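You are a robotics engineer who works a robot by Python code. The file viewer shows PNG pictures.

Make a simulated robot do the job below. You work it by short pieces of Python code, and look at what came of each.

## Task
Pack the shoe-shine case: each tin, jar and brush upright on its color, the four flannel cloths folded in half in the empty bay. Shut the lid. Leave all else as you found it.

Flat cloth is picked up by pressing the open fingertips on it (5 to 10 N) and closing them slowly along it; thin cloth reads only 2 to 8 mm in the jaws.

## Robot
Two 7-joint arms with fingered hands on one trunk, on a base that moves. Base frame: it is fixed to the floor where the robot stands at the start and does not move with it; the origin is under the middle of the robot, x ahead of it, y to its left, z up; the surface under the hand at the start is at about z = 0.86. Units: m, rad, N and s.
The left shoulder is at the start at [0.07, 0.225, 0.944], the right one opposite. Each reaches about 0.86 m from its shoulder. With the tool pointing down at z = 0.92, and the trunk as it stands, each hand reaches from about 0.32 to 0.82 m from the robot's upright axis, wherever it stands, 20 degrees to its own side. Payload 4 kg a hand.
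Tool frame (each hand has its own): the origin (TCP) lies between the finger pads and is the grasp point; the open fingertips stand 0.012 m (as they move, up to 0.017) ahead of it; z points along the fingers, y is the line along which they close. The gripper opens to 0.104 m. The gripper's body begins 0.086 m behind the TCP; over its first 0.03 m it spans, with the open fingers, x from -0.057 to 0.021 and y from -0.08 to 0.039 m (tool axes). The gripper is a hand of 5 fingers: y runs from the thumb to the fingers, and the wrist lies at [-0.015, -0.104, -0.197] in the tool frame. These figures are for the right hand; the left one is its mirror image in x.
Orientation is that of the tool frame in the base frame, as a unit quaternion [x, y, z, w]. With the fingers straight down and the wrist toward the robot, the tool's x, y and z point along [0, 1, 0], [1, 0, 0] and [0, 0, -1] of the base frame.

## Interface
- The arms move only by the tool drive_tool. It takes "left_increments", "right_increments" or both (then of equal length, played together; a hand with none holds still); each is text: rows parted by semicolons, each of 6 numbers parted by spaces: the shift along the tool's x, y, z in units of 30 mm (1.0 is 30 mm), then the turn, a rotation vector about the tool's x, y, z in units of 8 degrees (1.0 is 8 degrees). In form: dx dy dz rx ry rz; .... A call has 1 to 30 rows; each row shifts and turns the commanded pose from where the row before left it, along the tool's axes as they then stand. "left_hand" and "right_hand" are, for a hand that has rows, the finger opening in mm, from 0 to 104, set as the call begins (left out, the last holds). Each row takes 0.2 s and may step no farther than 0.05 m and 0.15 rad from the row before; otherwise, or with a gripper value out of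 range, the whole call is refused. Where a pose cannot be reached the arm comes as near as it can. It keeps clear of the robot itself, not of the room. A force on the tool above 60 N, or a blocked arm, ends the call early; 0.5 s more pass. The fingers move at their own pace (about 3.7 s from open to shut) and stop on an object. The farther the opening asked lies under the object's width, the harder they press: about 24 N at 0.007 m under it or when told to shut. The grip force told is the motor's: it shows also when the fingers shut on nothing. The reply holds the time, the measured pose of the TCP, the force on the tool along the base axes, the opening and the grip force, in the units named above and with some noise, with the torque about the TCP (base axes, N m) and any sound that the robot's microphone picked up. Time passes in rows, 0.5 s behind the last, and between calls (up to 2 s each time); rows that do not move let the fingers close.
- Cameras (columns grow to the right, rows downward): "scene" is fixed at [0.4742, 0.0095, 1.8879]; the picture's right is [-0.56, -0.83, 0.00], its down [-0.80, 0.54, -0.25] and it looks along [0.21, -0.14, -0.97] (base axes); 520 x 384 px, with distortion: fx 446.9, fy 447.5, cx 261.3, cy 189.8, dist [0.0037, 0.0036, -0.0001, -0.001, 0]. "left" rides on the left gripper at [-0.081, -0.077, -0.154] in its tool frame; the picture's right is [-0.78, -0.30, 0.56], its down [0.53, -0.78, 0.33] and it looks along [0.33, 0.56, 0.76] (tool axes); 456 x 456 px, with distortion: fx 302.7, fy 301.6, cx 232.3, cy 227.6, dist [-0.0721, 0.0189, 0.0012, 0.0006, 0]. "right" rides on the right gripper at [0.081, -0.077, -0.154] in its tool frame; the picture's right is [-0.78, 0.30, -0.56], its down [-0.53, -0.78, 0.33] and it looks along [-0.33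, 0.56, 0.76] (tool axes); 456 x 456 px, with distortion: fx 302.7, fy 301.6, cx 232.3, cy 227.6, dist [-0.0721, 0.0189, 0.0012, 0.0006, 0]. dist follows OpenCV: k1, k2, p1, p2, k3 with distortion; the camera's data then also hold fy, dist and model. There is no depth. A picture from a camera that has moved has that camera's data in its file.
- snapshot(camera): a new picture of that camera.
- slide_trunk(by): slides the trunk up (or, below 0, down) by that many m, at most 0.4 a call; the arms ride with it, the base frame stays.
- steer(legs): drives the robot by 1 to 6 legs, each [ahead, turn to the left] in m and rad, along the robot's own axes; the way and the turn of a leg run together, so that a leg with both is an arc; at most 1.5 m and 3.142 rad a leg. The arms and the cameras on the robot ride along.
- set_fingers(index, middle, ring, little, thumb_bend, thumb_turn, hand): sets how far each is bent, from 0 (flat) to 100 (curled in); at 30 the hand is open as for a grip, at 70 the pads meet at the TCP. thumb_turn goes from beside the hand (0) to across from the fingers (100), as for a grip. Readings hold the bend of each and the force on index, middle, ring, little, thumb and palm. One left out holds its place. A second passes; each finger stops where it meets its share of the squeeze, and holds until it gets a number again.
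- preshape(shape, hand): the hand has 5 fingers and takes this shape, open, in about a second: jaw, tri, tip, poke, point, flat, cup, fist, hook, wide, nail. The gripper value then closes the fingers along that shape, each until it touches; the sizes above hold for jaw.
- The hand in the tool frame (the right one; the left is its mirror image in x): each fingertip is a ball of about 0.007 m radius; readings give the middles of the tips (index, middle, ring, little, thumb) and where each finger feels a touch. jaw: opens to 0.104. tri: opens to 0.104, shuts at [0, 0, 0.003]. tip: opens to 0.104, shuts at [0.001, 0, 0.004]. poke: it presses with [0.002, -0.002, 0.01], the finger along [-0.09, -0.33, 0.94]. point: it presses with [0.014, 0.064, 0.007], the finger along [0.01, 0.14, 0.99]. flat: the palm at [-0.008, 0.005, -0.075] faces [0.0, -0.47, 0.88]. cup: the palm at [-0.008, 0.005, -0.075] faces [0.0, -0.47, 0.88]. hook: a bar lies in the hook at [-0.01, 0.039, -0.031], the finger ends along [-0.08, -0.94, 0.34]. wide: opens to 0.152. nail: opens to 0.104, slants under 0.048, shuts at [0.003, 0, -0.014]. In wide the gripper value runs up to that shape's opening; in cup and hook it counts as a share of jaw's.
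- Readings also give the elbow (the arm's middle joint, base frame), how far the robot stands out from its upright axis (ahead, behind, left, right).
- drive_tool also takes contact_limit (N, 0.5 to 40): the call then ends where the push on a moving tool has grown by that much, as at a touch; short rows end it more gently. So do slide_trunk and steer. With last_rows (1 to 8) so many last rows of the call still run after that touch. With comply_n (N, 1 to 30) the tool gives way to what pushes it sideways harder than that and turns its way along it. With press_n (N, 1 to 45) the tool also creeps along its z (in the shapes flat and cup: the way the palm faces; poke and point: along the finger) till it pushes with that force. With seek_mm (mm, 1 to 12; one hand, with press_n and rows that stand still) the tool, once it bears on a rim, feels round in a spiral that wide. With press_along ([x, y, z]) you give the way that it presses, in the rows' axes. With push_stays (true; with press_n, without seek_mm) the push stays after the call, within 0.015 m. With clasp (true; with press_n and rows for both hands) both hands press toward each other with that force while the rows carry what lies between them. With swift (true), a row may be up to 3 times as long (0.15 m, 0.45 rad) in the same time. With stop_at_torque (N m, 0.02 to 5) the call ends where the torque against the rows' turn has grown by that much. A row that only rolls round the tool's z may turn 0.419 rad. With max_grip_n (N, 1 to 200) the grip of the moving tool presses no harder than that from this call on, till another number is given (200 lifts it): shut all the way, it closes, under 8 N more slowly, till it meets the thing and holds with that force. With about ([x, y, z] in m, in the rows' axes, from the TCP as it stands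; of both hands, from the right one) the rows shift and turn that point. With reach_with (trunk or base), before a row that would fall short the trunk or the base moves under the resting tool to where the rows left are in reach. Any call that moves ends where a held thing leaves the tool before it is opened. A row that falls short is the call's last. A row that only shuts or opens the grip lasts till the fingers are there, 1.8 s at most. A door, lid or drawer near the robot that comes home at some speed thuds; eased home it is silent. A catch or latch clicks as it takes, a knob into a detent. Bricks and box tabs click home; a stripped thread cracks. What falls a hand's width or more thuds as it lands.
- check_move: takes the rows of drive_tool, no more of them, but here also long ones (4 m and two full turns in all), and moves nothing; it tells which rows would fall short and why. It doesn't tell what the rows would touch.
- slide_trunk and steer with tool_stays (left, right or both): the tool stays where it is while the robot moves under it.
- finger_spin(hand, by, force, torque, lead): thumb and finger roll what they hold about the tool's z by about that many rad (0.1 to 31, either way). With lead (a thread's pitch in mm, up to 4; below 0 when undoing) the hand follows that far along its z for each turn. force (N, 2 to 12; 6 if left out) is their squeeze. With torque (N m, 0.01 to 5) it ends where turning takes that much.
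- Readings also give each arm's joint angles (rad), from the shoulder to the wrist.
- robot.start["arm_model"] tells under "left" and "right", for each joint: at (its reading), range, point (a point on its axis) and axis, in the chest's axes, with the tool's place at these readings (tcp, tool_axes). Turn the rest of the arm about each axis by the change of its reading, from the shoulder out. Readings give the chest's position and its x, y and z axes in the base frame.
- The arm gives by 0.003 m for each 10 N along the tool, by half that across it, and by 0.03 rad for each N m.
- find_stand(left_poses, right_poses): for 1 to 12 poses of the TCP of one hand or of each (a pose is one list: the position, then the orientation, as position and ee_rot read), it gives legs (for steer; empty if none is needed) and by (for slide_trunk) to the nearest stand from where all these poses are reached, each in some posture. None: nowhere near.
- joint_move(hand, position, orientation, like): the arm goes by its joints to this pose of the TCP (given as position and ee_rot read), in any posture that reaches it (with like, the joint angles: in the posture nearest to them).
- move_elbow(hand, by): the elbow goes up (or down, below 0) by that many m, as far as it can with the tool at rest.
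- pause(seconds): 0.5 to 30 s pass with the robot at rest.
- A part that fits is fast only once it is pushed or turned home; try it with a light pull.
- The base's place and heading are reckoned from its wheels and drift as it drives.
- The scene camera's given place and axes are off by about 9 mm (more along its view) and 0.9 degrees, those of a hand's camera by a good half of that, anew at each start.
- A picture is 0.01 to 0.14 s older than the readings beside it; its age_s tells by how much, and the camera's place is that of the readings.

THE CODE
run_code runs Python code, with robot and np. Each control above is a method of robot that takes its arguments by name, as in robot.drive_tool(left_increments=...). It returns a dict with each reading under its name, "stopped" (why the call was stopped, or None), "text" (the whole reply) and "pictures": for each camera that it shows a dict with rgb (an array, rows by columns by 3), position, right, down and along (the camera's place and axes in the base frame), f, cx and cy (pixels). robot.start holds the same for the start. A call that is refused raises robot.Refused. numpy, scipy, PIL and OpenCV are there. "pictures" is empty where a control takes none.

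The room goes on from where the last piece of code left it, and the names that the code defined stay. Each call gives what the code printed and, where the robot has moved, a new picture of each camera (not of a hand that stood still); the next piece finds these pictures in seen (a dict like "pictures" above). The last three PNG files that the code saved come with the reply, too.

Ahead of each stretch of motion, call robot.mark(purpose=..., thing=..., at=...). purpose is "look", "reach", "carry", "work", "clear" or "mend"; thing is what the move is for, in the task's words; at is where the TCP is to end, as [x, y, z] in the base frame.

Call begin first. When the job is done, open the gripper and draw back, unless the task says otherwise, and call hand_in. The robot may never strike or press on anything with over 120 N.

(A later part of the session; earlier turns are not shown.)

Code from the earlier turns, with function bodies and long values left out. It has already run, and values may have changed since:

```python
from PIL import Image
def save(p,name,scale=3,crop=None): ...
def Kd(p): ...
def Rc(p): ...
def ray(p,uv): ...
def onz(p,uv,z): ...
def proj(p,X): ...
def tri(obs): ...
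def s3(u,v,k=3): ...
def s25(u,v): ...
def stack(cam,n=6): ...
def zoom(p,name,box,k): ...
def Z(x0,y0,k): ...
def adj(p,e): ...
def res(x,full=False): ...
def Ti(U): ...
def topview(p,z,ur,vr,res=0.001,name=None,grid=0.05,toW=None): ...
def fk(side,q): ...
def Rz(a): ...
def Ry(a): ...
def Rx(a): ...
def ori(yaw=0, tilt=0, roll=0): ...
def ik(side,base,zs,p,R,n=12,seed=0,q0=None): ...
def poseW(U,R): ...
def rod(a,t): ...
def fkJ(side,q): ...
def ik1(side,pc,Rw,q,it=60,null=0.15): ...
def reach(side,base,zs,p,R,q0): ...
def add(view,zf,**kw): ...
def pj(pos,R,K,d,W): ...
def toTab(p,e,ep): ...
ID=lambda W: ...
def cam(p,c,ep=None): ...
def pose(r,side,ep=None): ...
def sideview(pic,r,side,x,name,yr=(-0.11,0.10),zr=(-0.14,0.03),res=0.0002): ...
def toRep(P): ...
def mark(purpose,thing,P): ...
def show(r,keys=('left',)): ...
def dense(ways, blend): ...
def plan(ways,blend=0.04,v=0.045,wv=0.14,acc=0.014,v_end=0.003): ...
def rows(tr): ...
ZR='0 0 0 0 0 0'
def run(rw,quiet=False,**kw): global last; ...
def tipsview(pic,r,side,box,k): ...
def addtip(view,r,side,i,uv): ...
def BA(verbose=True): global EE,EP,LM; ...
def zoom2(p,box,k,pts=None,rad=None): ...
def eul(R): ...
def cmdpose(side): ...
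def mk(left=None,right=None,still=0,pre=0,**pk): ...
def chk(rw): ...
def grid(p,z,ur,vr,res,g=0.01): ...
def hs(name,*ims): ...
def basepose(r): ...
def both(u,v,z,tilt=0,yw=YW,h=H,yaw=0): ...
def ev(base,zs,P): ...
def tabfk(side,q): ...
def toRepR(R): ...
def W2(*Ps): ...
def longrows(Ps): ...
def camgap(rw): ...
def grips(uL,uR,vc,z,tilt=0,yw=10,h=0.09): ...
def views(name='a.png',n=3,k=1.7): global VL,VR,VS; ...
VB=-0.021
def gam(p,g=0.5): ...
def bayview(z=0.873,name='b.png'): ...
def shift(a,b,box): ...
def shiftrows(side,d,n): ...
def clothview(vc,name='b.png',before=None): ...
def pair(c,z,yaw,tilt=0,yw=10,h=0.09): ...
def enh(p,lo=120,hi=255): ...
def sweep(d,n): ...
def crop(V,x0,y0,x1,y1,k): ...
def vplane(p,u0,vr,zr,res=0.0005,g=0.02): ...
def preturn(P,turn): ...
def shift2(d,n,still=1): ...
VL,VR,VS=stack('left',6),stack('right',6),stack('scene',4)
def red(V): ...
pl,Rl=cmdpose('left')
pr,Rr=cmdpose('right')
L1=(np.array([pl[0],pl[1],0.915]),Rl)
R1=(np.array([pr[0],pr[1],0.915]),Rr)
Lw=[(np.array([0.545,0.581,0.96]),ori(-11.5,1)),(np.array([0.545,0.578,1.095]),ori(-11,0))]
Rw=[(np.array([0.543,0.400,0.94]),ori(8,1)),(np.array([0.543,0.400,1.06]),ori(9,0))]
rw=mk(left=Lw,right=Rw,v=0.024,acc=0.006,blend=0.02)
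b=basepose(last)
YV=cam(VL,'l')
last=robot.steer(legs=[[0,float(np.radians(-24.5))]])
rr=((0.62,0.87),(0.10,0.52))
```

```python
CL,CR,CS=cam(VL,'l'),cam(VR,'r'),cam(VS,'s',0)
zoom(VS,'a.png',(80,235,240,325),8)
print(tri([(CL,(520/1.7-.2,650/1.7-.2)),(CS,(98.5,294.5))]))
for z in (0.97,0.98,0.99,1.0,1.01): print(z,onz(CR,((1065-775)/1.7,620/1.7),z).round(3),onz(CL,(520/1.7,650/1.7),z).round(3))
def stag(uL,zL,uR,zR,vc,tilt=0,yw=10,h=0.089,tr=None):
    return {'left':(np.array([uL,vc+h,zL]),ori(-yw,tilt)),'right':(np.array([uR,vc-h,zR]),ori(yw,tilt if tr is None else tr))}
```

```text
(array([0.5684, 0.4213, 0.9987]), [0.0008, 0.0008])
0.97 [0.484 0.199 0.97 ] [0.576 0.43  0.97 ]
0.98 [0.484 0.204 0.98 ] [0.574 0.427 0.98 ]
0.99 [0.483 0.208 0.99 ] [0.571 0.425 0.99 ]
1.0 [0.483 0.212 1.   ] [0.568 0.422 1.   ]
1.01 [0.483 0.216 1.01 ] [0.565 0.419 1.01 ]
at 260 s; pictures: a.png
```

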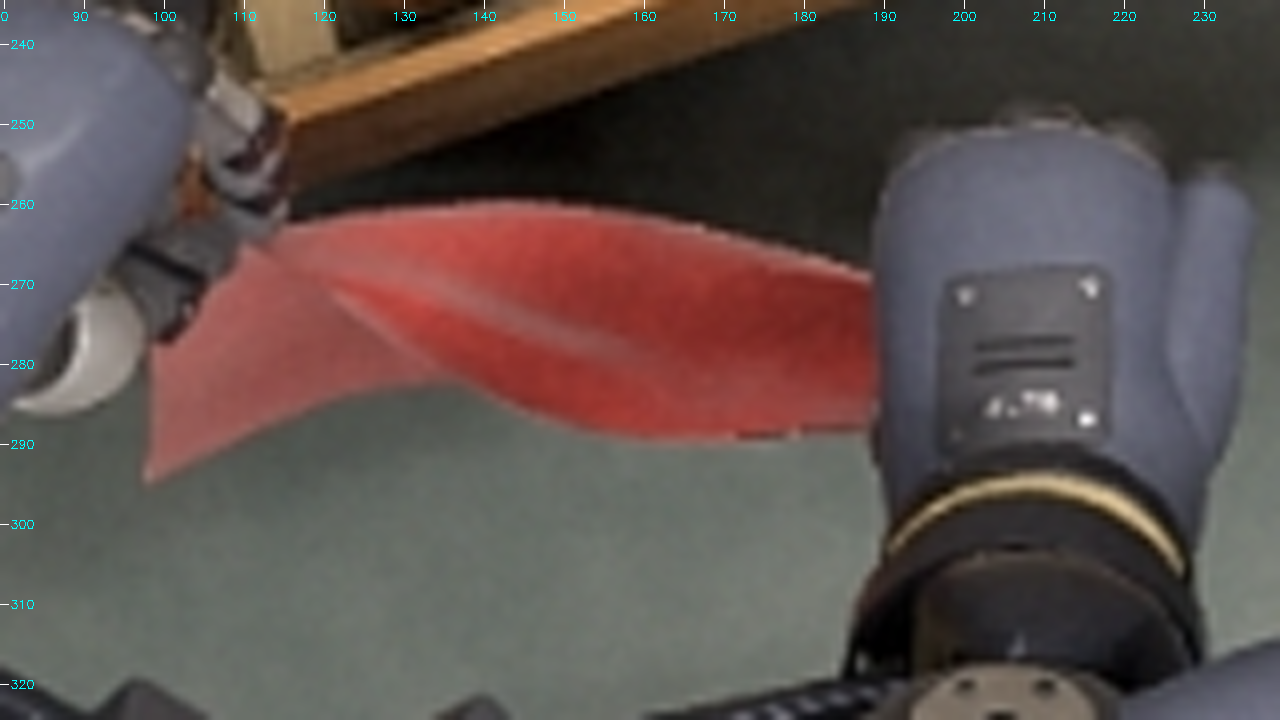

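```python
VC=VB-0.002
pl,Rl=cmdpose('left');pr,Rr=cmdpose('right')
def stagy(c,zL,zR,yaw,yw=10,h=0.089):
    P=pair(c,zL,yaw,0,yw,h);P['right']=(np.r_[P['right'][0][:2],zR],P['right'][1]);return P
S1=stagy((0.60,0.13),1.10,1.065,-12);S2=stagy((0.665,VC+0.01),1.098,1.063,-2)
S3=stag(0.728,1.082,0.724,1.047,VC,2);S4=stag(0.728,1.03,0.724,0.995,VC,1)
rw=mk(**W2(S1,S2,S3,S4),v=0.026,wv=0.08,blend=0.035,acc=0.007)
chk(rw);print(camgap(rw))
S5=stag(0.694,1.015,0.692,0.98,VC,0)
lay=[stag(0.70,0.992,0.697,0.958,VC,1),stag(0.755,0.938,0.731,0.924,VC,10,tr=8),stag(0.783,0.905,0.752,0.902,VC,18,tr=14)]
chk(longrows([S1,S2,S3,S4,S5]+lay));print(camgap(longrows([S1,S2,S3,S4,S5]+lay)))
```

```text
21 rows; ['every row is in reach']
0.059
8 rows; ['every row is in reach']
0.06
at 260 s; pictures: scene
```

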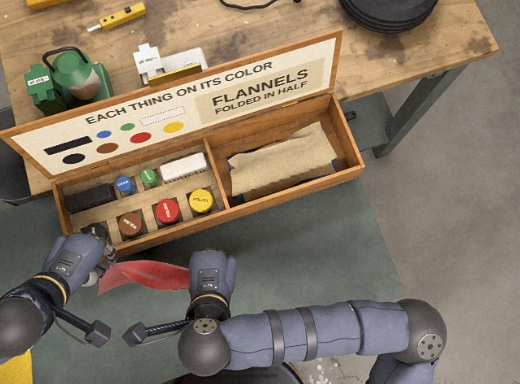

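```python
mark('carry','red flannel cloth',S4['left'][0])
run(rw)
views('a.png')
Image.fromarray(crop(VS,170,100,390,300,4)).save('b.png')
```

```text
stopped: None t 264.5
left [0.7274 0.0662 1.0288] yaw/tilt/roll [-10.1   1.    0. ] F [1.5, 0.4, -0.1] w 0.0005 g 17.8 ff [0.0, 0.1, 0.0, 0.0, 0.0, 0.0] 
    q [1.878, -0.108, -1.58, 0.785, 1.248, -1.414, 1.037] elb [0.501 0.378 1.163] chest z 1.0641
right [ 0.7239 -0.1117  0.9949] yaw/tilt/roll [9.9 1.  0. ] F [1.4, 0.8, -0.9] w 0.0034 g 18.0 ff [0.0, 0.0, 0.1, 0.0, 0.0, 0.0] 
    q [1.66, 0.513, -1.26, 0.857, 1.491, -1.232, -0.154] elb [ 0.324 -0.132  1.097] chest z 1.0641
>> left joints allow a turn about the tool's z of: [1.222, -0.349]
>> right joints allow a turn about the tool's z of: [1.745, -0.349]
at 266 s; pictures: scene, right, left, a.png, b.png
```

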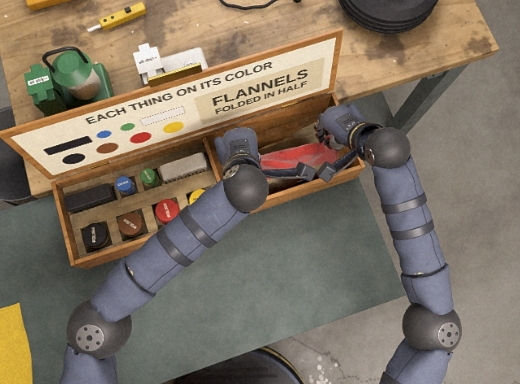

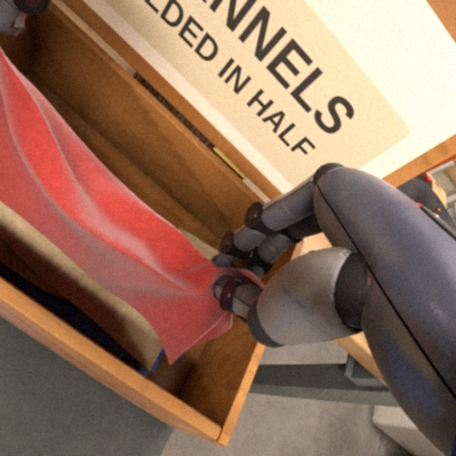

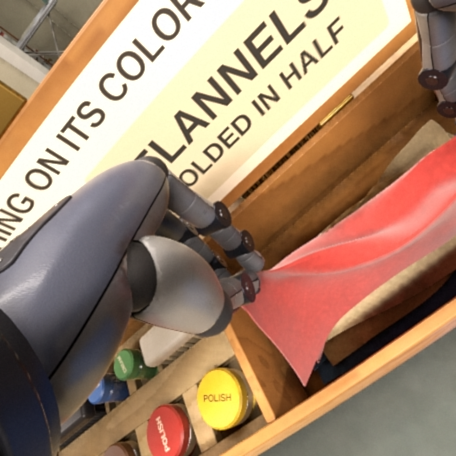

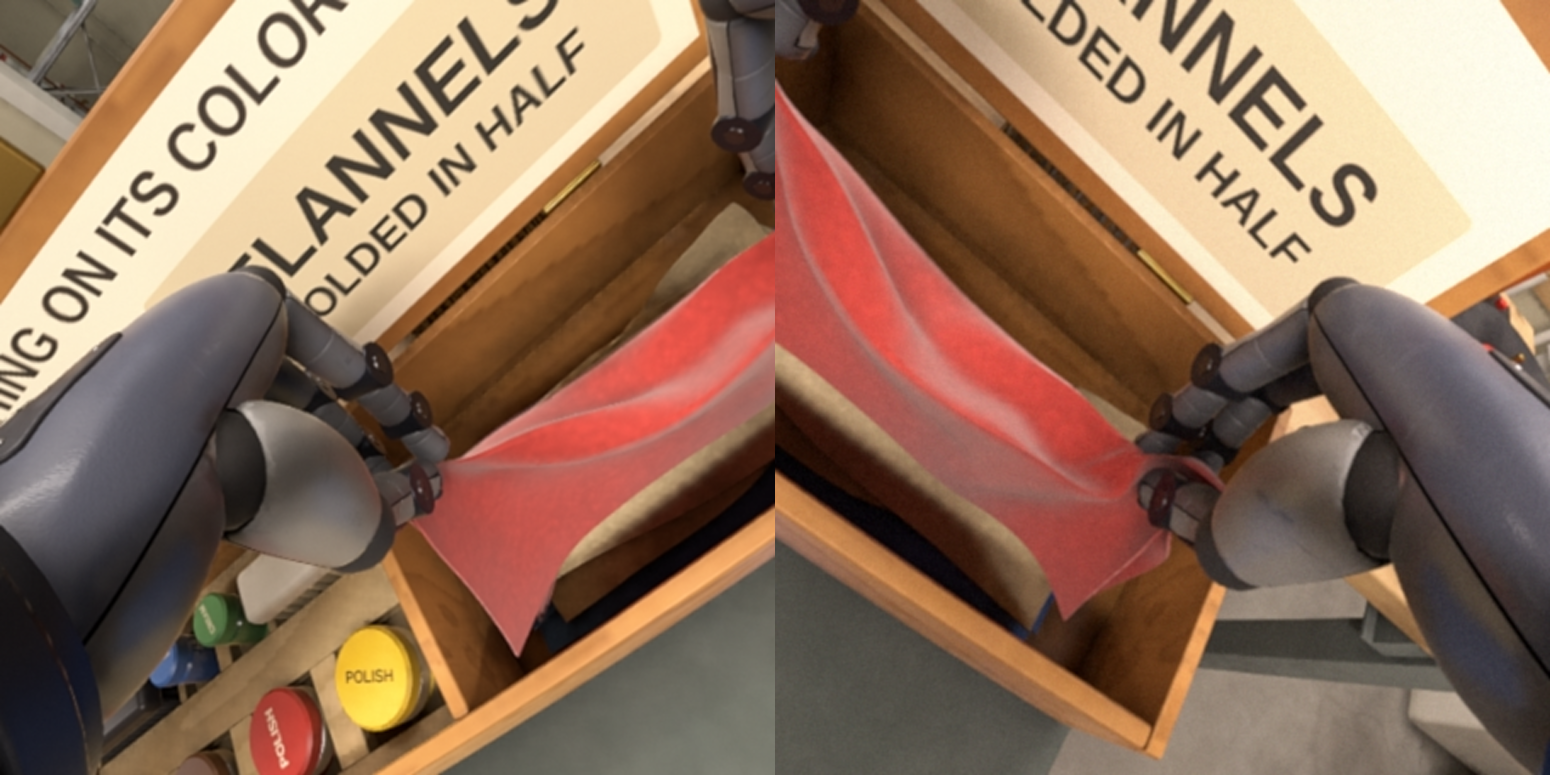

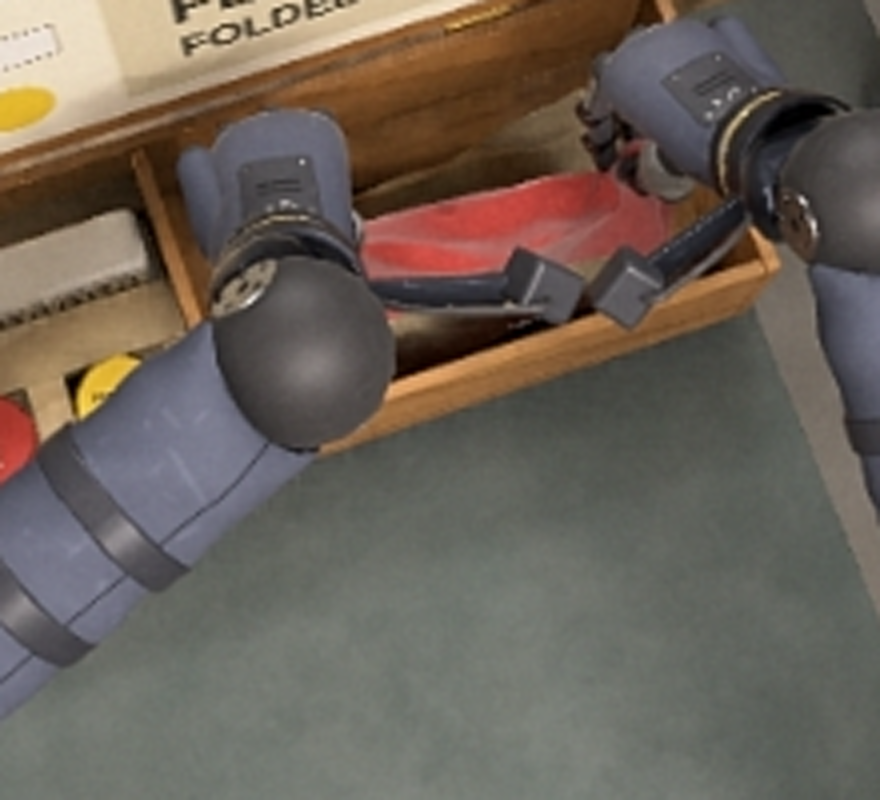

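```python
h=0.0902
S5=stag(0.695,1.017,0.693,0.982,VC,0,h=h)
lay=[S5,stag(0.699,0.994,0.696,0.960,VC,1,h=h),stag(0.755,0.940,0.732,0.925,VC,10,tr=8,h=h),stag(0.783,0.905,0.755,0.901,VC,18,tr=14,h=h)]
rw=mk(**W2(*lay),v=0.012,wv=0.06,blend=0.012)
chk(rw);print(camgap(rw))
mark('work','red flannel cloth',lay[-1]['left'][0])
run(rw)
views('a.png');bayview(0.885,'b.png')
```

```text
16 rows; ['every row is in reach']
0.061
stopped: None t 269.3
left [0.7832 0.0666 0.9048] yaw/tilt/roll [-10.1  18.3   0.2] F [0.3, -0.5, 2.2] w 0.0 g 17.9 ff [0.0, 0.0, 0.0, 0.1, 0.0, 0.0] 
    q [1.676, -0.019, -1.789, 1.002, 0.82, -1.136, 1.414] elb [0.526 0.401 1.095] chest z 1.0642
right [ 0.7546 -0.1128  0.9014] yaw/tilt/roll [10.1 14.1 -0.2] F [1.1, -0.9, -0.3] w 0.0034 g 18.3 ff [0.0, 0.0, 0.1, 0.1, 0.0, 0.0] 
    q [1.415, 0.602, -1.225, 1.011, 1.44, -0.831, -0.152] elb [ 0.302 -0.153  1.027] chest z 1.0642
>> left joints allow a turn about the tool's z of: [1.571, -0.524]
>> right joints allow a turn about the tool's z of: [1.92, -0.524]
at 269 s; pictures: scene, right, left, a.png, b.png
```

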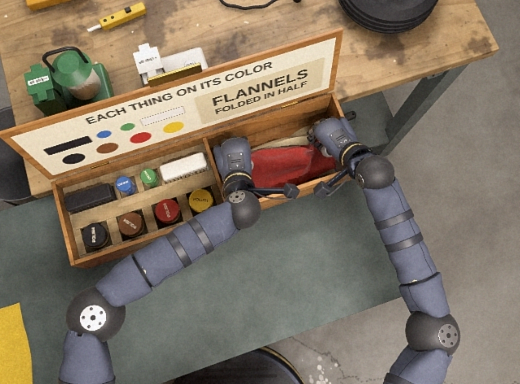

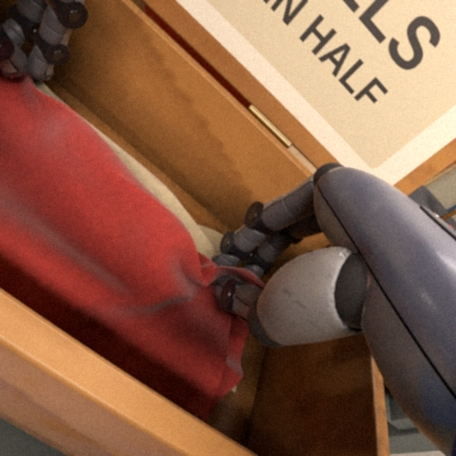

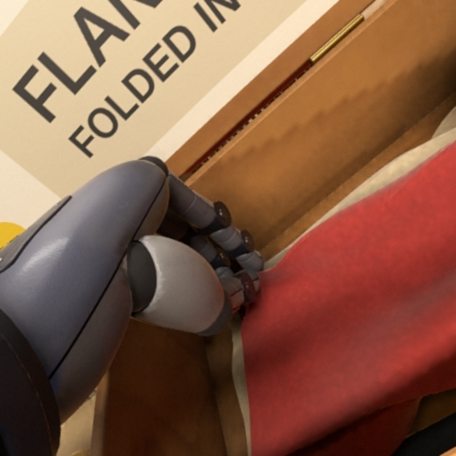

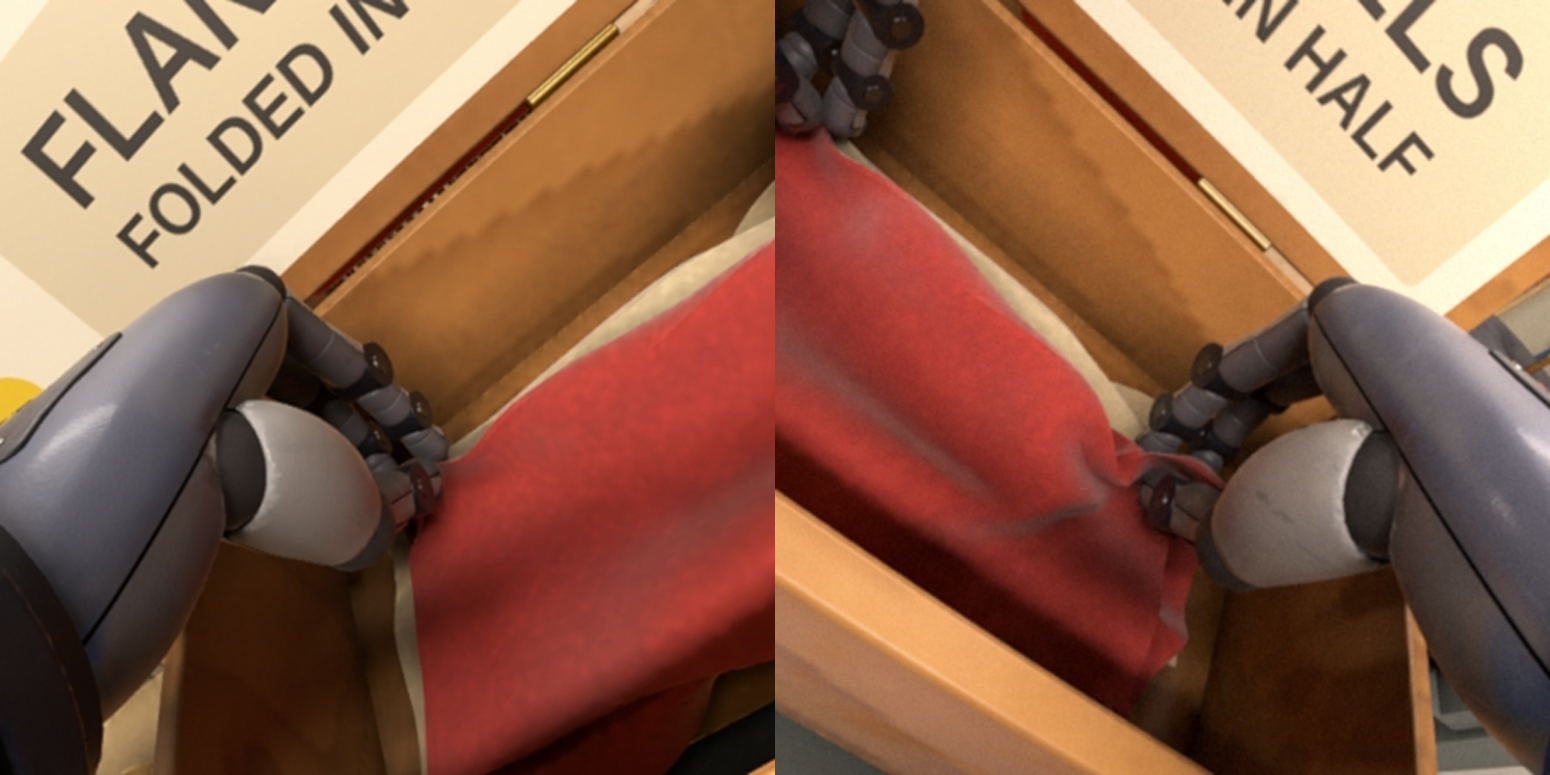

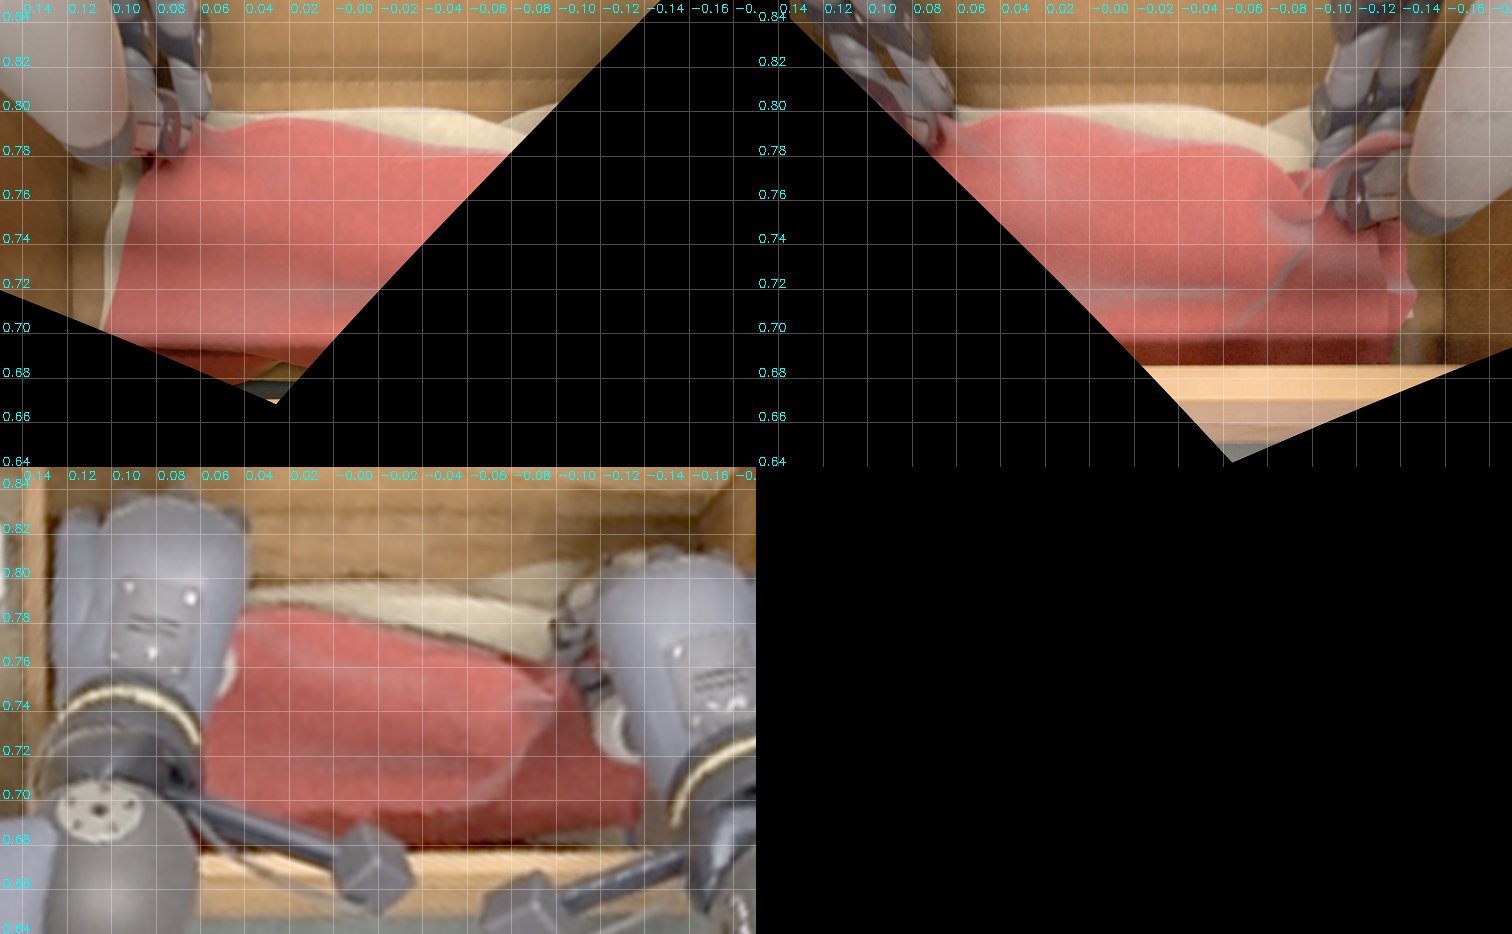

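```python
A=stag(0.779,0.905,0.757,0.902,VC,18,tr=14,h=h);B=stag(0.779,0.932,0.768,0.925,VC,17,tr=15,h=h)
mark('clear','red flannel cloth',B['left'][0])
rw=mk(**W2(A),v=0.002);rw={s:x+[ZR]*(4-len(x)) for s,x in rw.items()}
run(rw,quiet=True,left_hand=20,right_hand=26)
rw=mk(**W2(B),v=0.01)
run(rw)
views('a.png');bayview(0.887,'b.png')
```

```text
stopped: None t 271.9
left [0.7789 0.0668 0.9314] yaw/tilt/roll [-10.   17.2  -0.1] F [0.5, -0.2, -1.1] w 0.0202 g 0.2 ff [0.0, 0.0, 0.0, 0.1, 0.0, 0.0] 
    q [1.721, -0.014, -1.765, 1.009, 0.88, -1.162, 1.372] elb [0.526 0.403 1.11 ] chest z 1.0648
right [ 0.7682 -0.1135  0.9245] yaw/tilt/roll [10.1 14.9 -0.1] F [2.3, 0.4, -1.2] w 0.0276 g 0.2 ff [0.0, 0.0, 0.0, 0.0, 0.1, 0.0] 
    q [1.454, 0.553, -1.203, 0.923, 1.459, -0.857, -0.199] elb [ 0.315 -0.141  1.038] chest z 1.0648
>> left joints allow a turn about the tool's z of: [1.571, -0.524]
>> right joints allow a turn about the tool's z of: [1.745, -0.524]
at 272 s; pictures: scene, right, left, a.png, b.png
```

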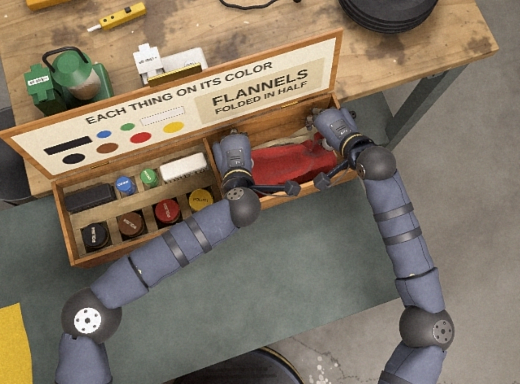

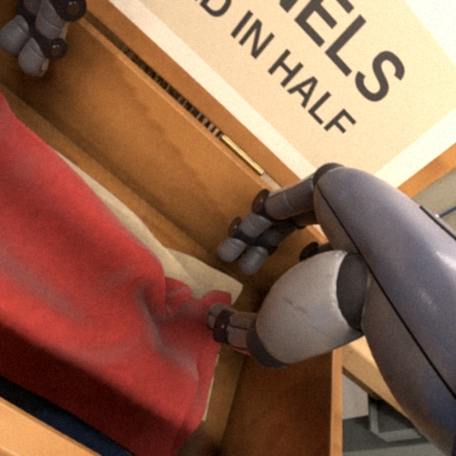

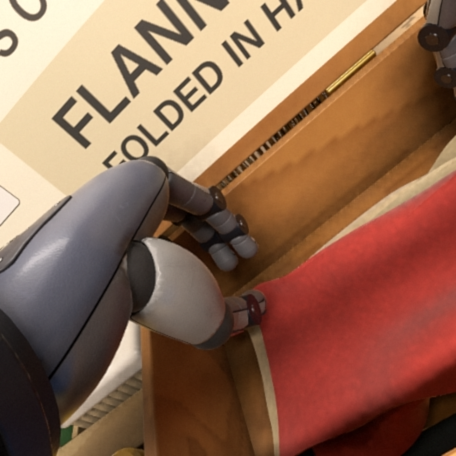

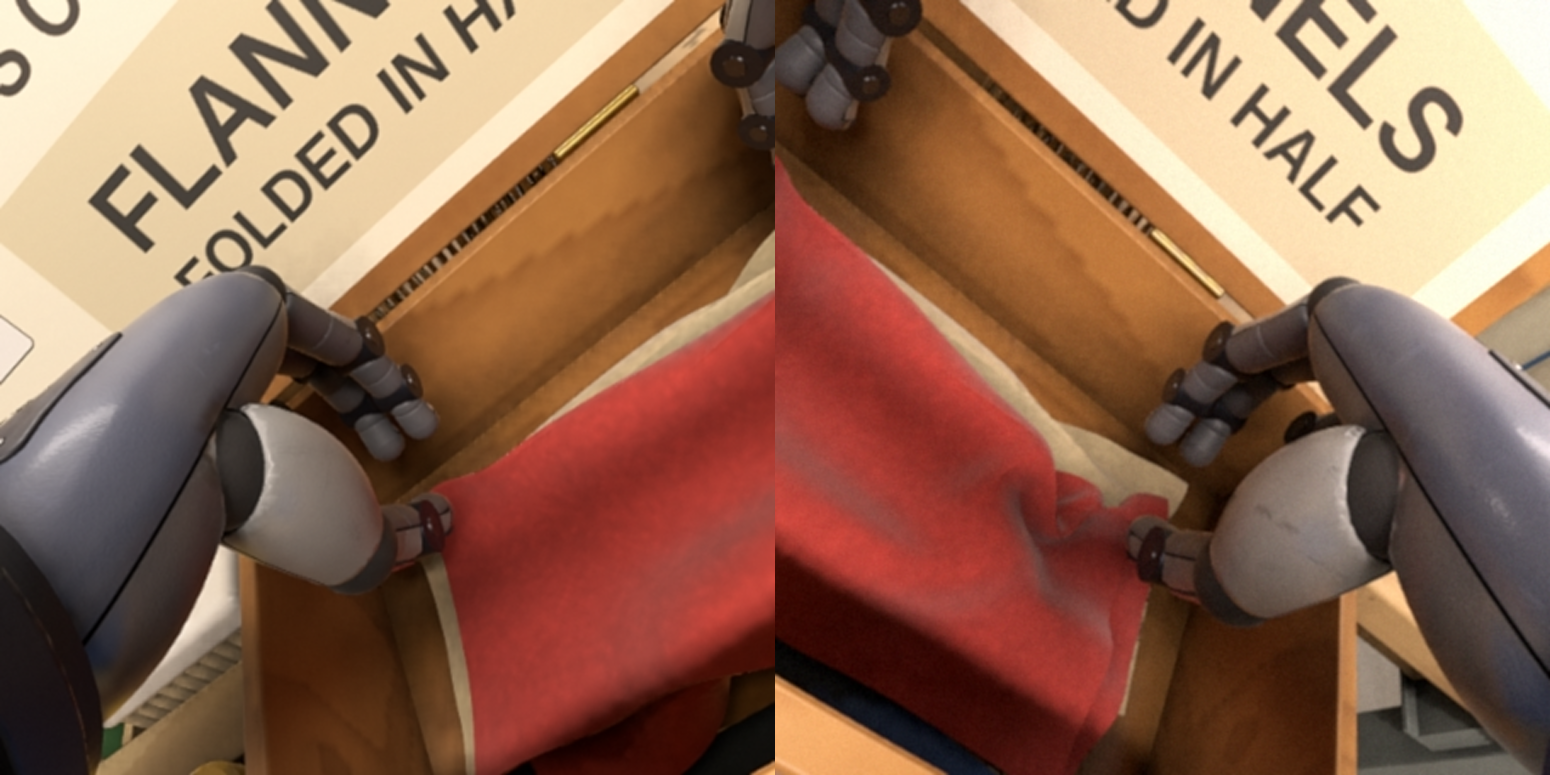

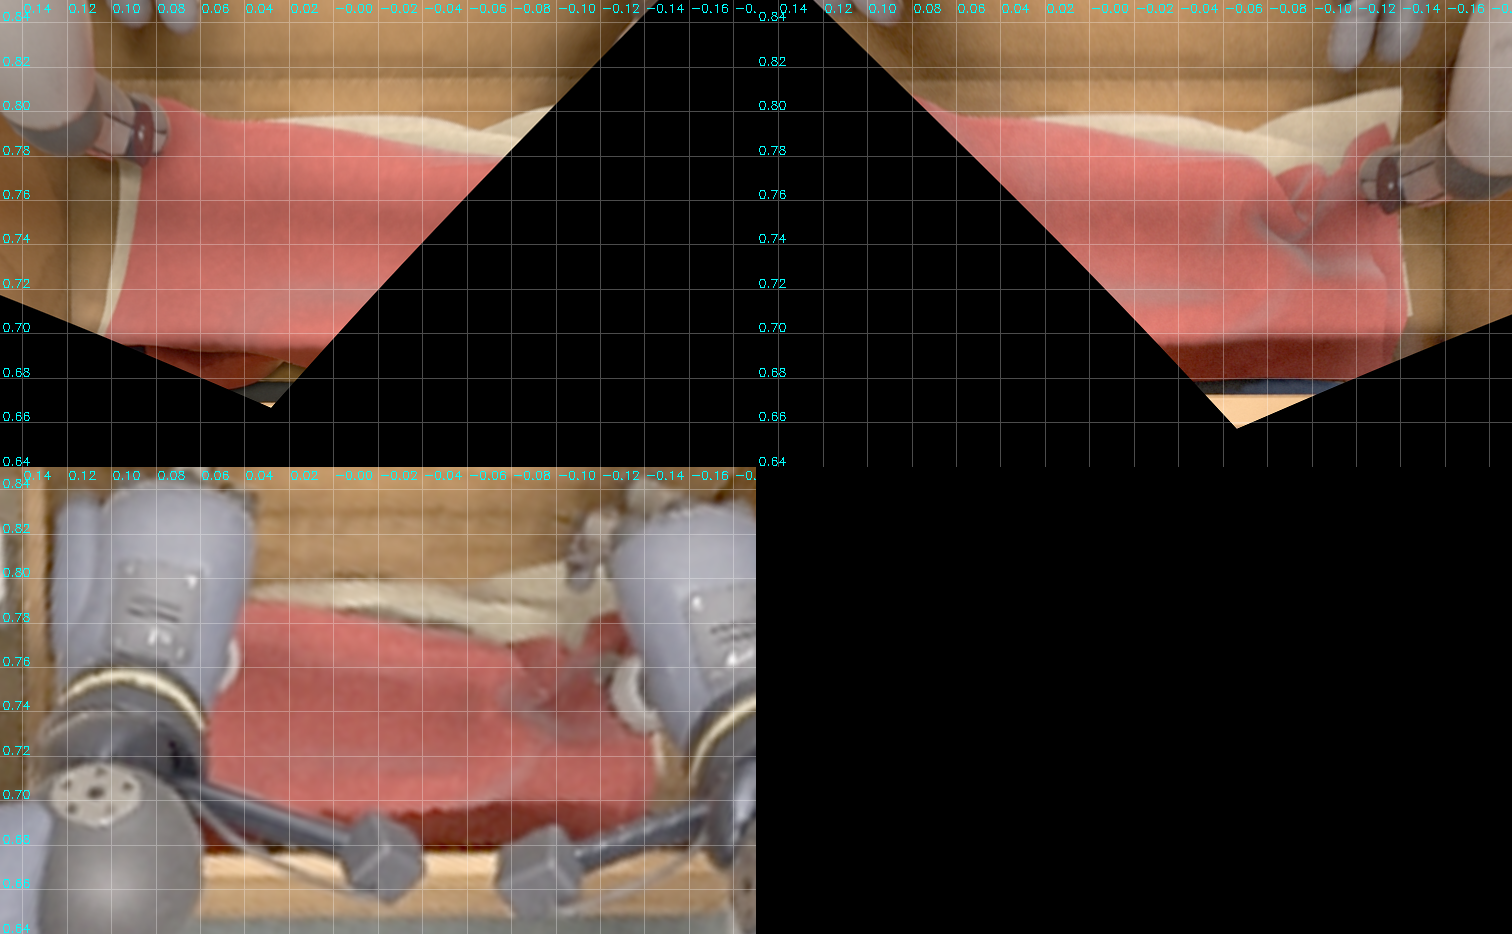

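```python
VL,VR,VS=stack('left',8),stack('right',8),stack('scene',8)
def lum(V,g=0.55):
    q=dict(V);a=np.asarray(V['rgb'],float)/255;q['rgb']=np.clip(a,0,1)**g*255;return q
hs('a.png',crop(lum(VL),230,256,456,456,3.6),crop(lum(VR),30,256,256,456,3.6))
Image.fromarray(crop(lum(VR,.8),90,220,260,456,4.2)).save('b.png')
Image.fromarray(crop(lum(VS,.7),235,115,355,205,10)).save('c.png')
```

```text
at 272 s; pictures: a.png, b.png, c.png
```

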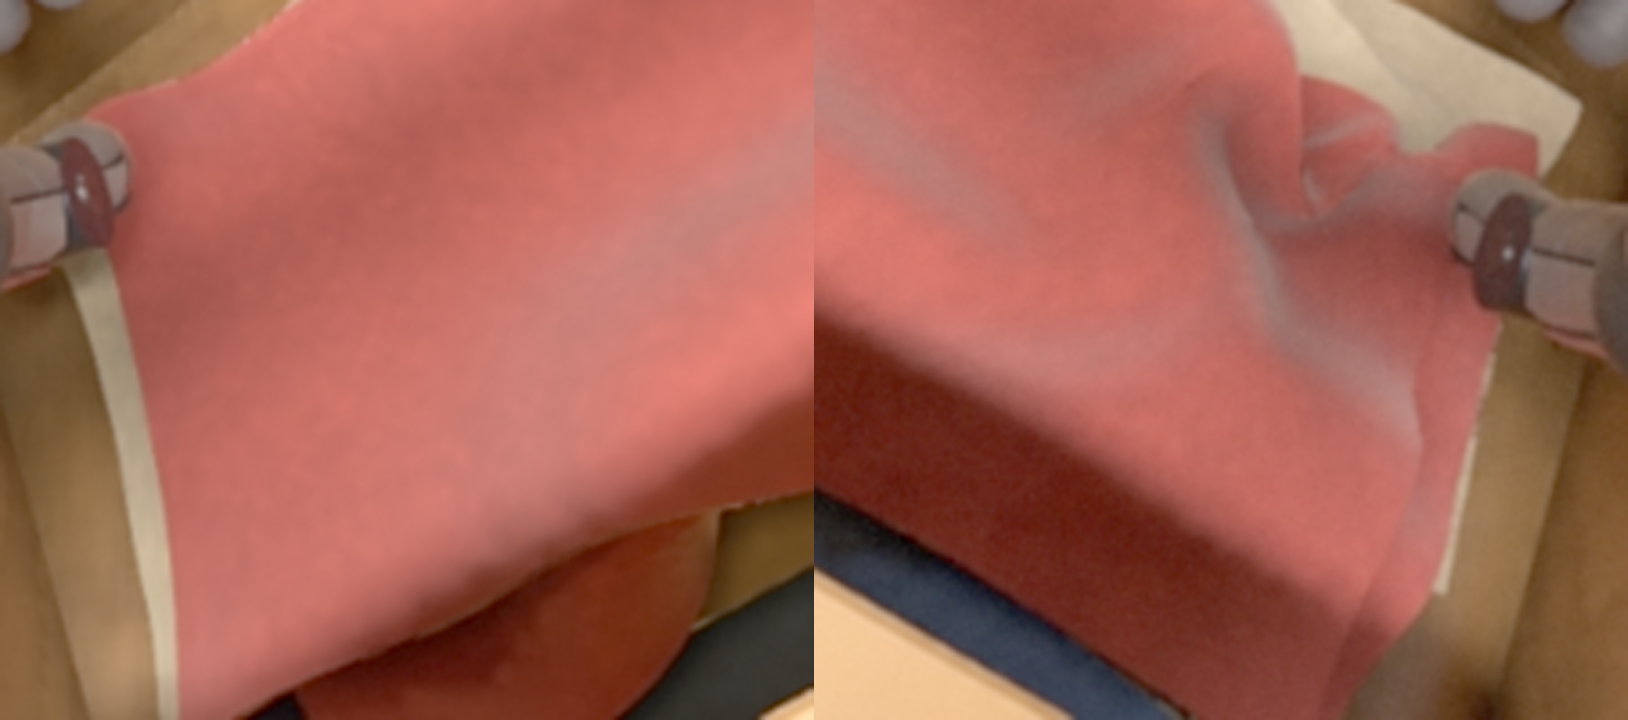

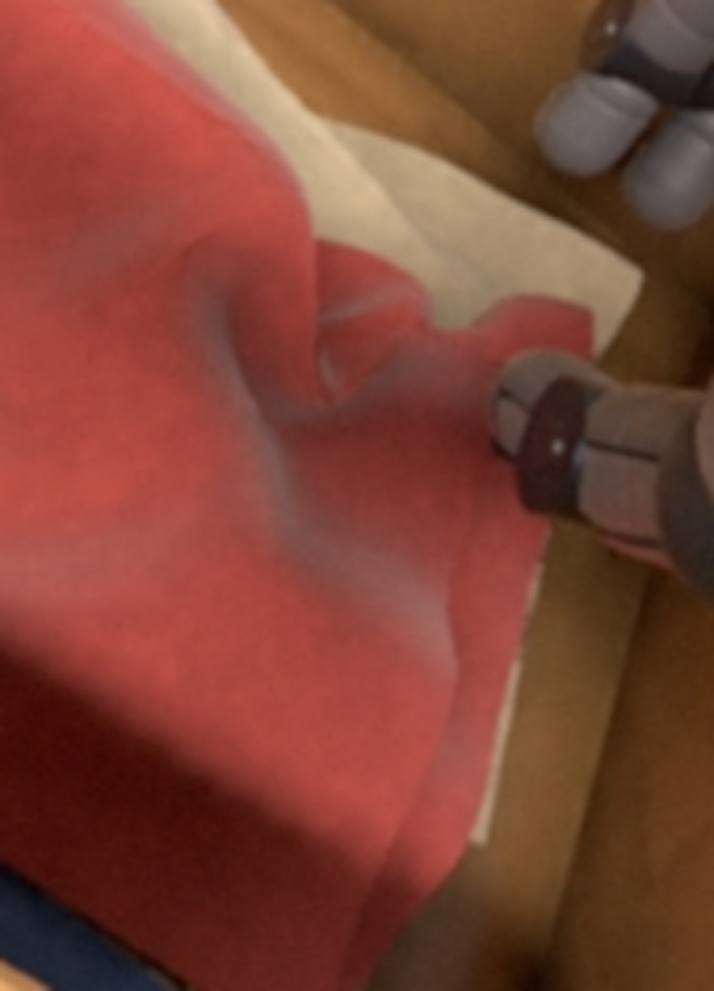

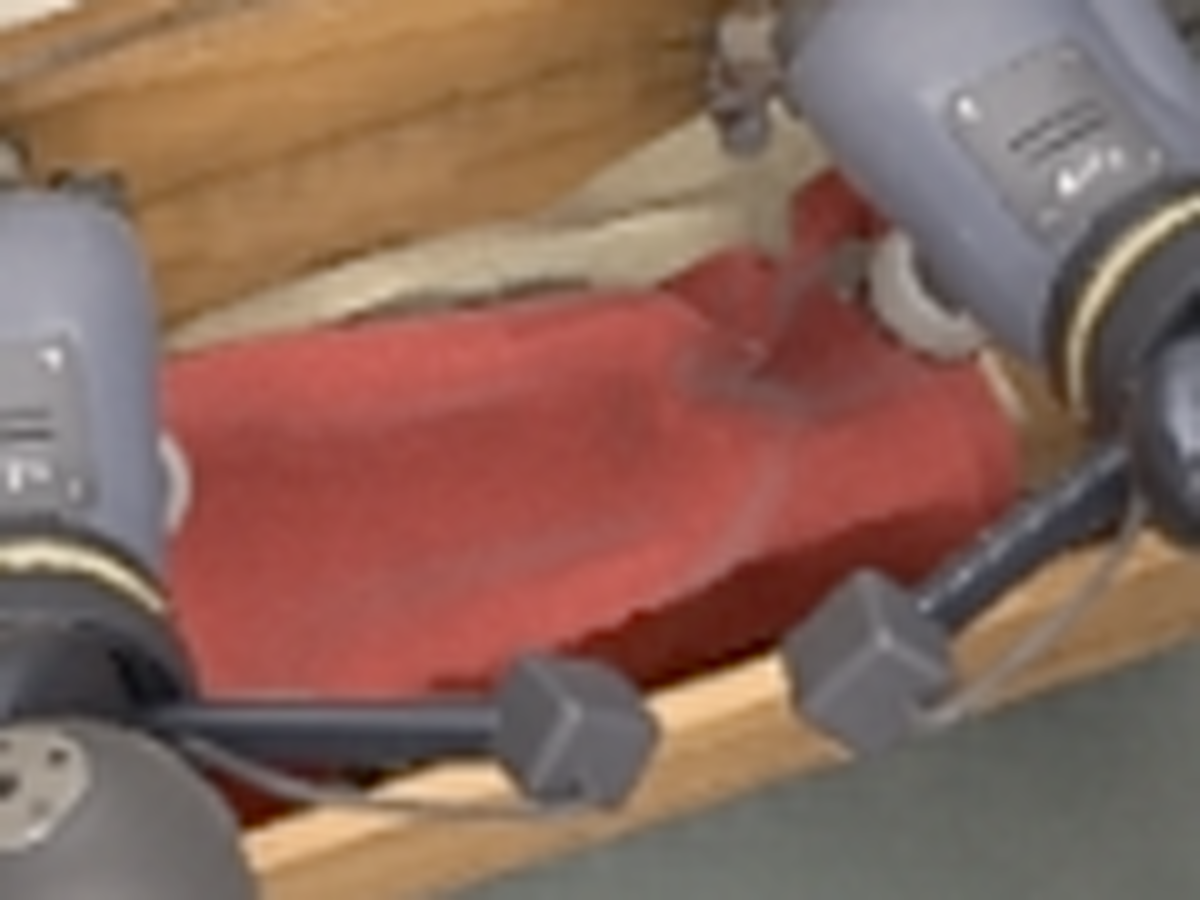

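```python
b=basepose(last);TURN=28-b[2]+0.5;print(b,TURN)
T=preturn(pair((0.495,0.748),1.02,0,0,10,0.09),TURN-0.5)
print(T['left'][0],T['right'][0])
C1=stag(0.75,1.0,0.745,1.0,VC,10,h=0.09);C2=pair((0.69,0.12),1.03,-18,3,10,0.09)
rw=mk(**W2(C1,C2,T),v=0.04,wv=0.11,blend=0.05)
chk(rw);print(camgap(rw))
```

```text
[  0.0849   0.3327 -17.6558] 46.15576582415635
[0.7329 0.3926 1.02  ] [0.6042 0.2668 1.02  ]
15 rows; ['every row is in reach']
0.047
at 272 s; pictures: scene
```

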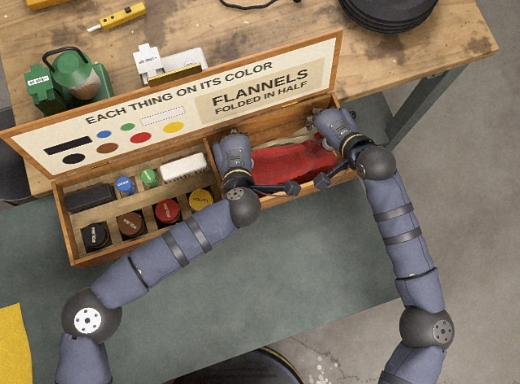

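```python
T=preturn(pair((0.495,0.748),1.02,0,0,11,0.091),TURN-0.5)
C1=stag(0.75,1.0,0.745,1.0,VC,10,yw=11,h=0.091);C2=pair((0.69,0.12),1.03,-18,3,11,0.091)
rw=mk(**W2(C1,C2,T),v=0.04,wv=0.11,blend=0.05)
print(camgap(rw))
mark('reach','yellow flannel cloth',T['left'][0])
run(rw,quiet=True);print(last['stopped'])
mark('reach','yellow flannel cloth',[0.495,0.839,1.02])
last=robot.steer(legs=[[0,float(np.radians(TURN))]])
show(last,('left','right'));print(basepose(last))
views('a.png')
rr=((0.34,0.68),(0.60,0.94))
hs('b.png',*[grid(cam(V,c,ep),0.8615,*rr,0.0006,0.02) for V,c,ep in ((VL,'l',None),(VR,'r',None),(VS,'s',0))])
VS=stack('scene',8)
Image.fromarray(grid(cam(gam(VS,.6),'s',0),0.887,(0.64,0.85),(-0.19,0.15),0.0003,0.02)).save('c.png')
```

```text
0.052
None
stopped: None t 277.9
left [0.497  0.835  1.0192] yaw/tilt/roll [-11.3  -0.2  -0.1] F [0.1, 0.5, 2.3] w 0.0202 g 0.1 ff [0.1, 0.1, 0.1, 0.0, 0.1, 0.0] 
    q [1.777, 0.939, -1.4, 1.513, 1.73, -1.272, -0.08] elb [0.106 0.885 1.111] chest z 1.0644
right [0.4955 0.6528 1.0196] yaw/tilt/roll [10.7  0.  -0.2] F [0.4, 1.1, 1.0] w 0.0276 g 0.0 ff [0.1, 0.1, 0.0, 0.0, 0.0, 0.1] 
    q [1.958, -0.023, -1.529, 1.482, 1.318, -1.777, 1.737] elb [0.51  0.333 1.19 ] chest z 1.0644
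[ 0.0912  0.3322 27.6652]
at 278 s; pictures: scene, right, left, a.png, b.png, c.png
```

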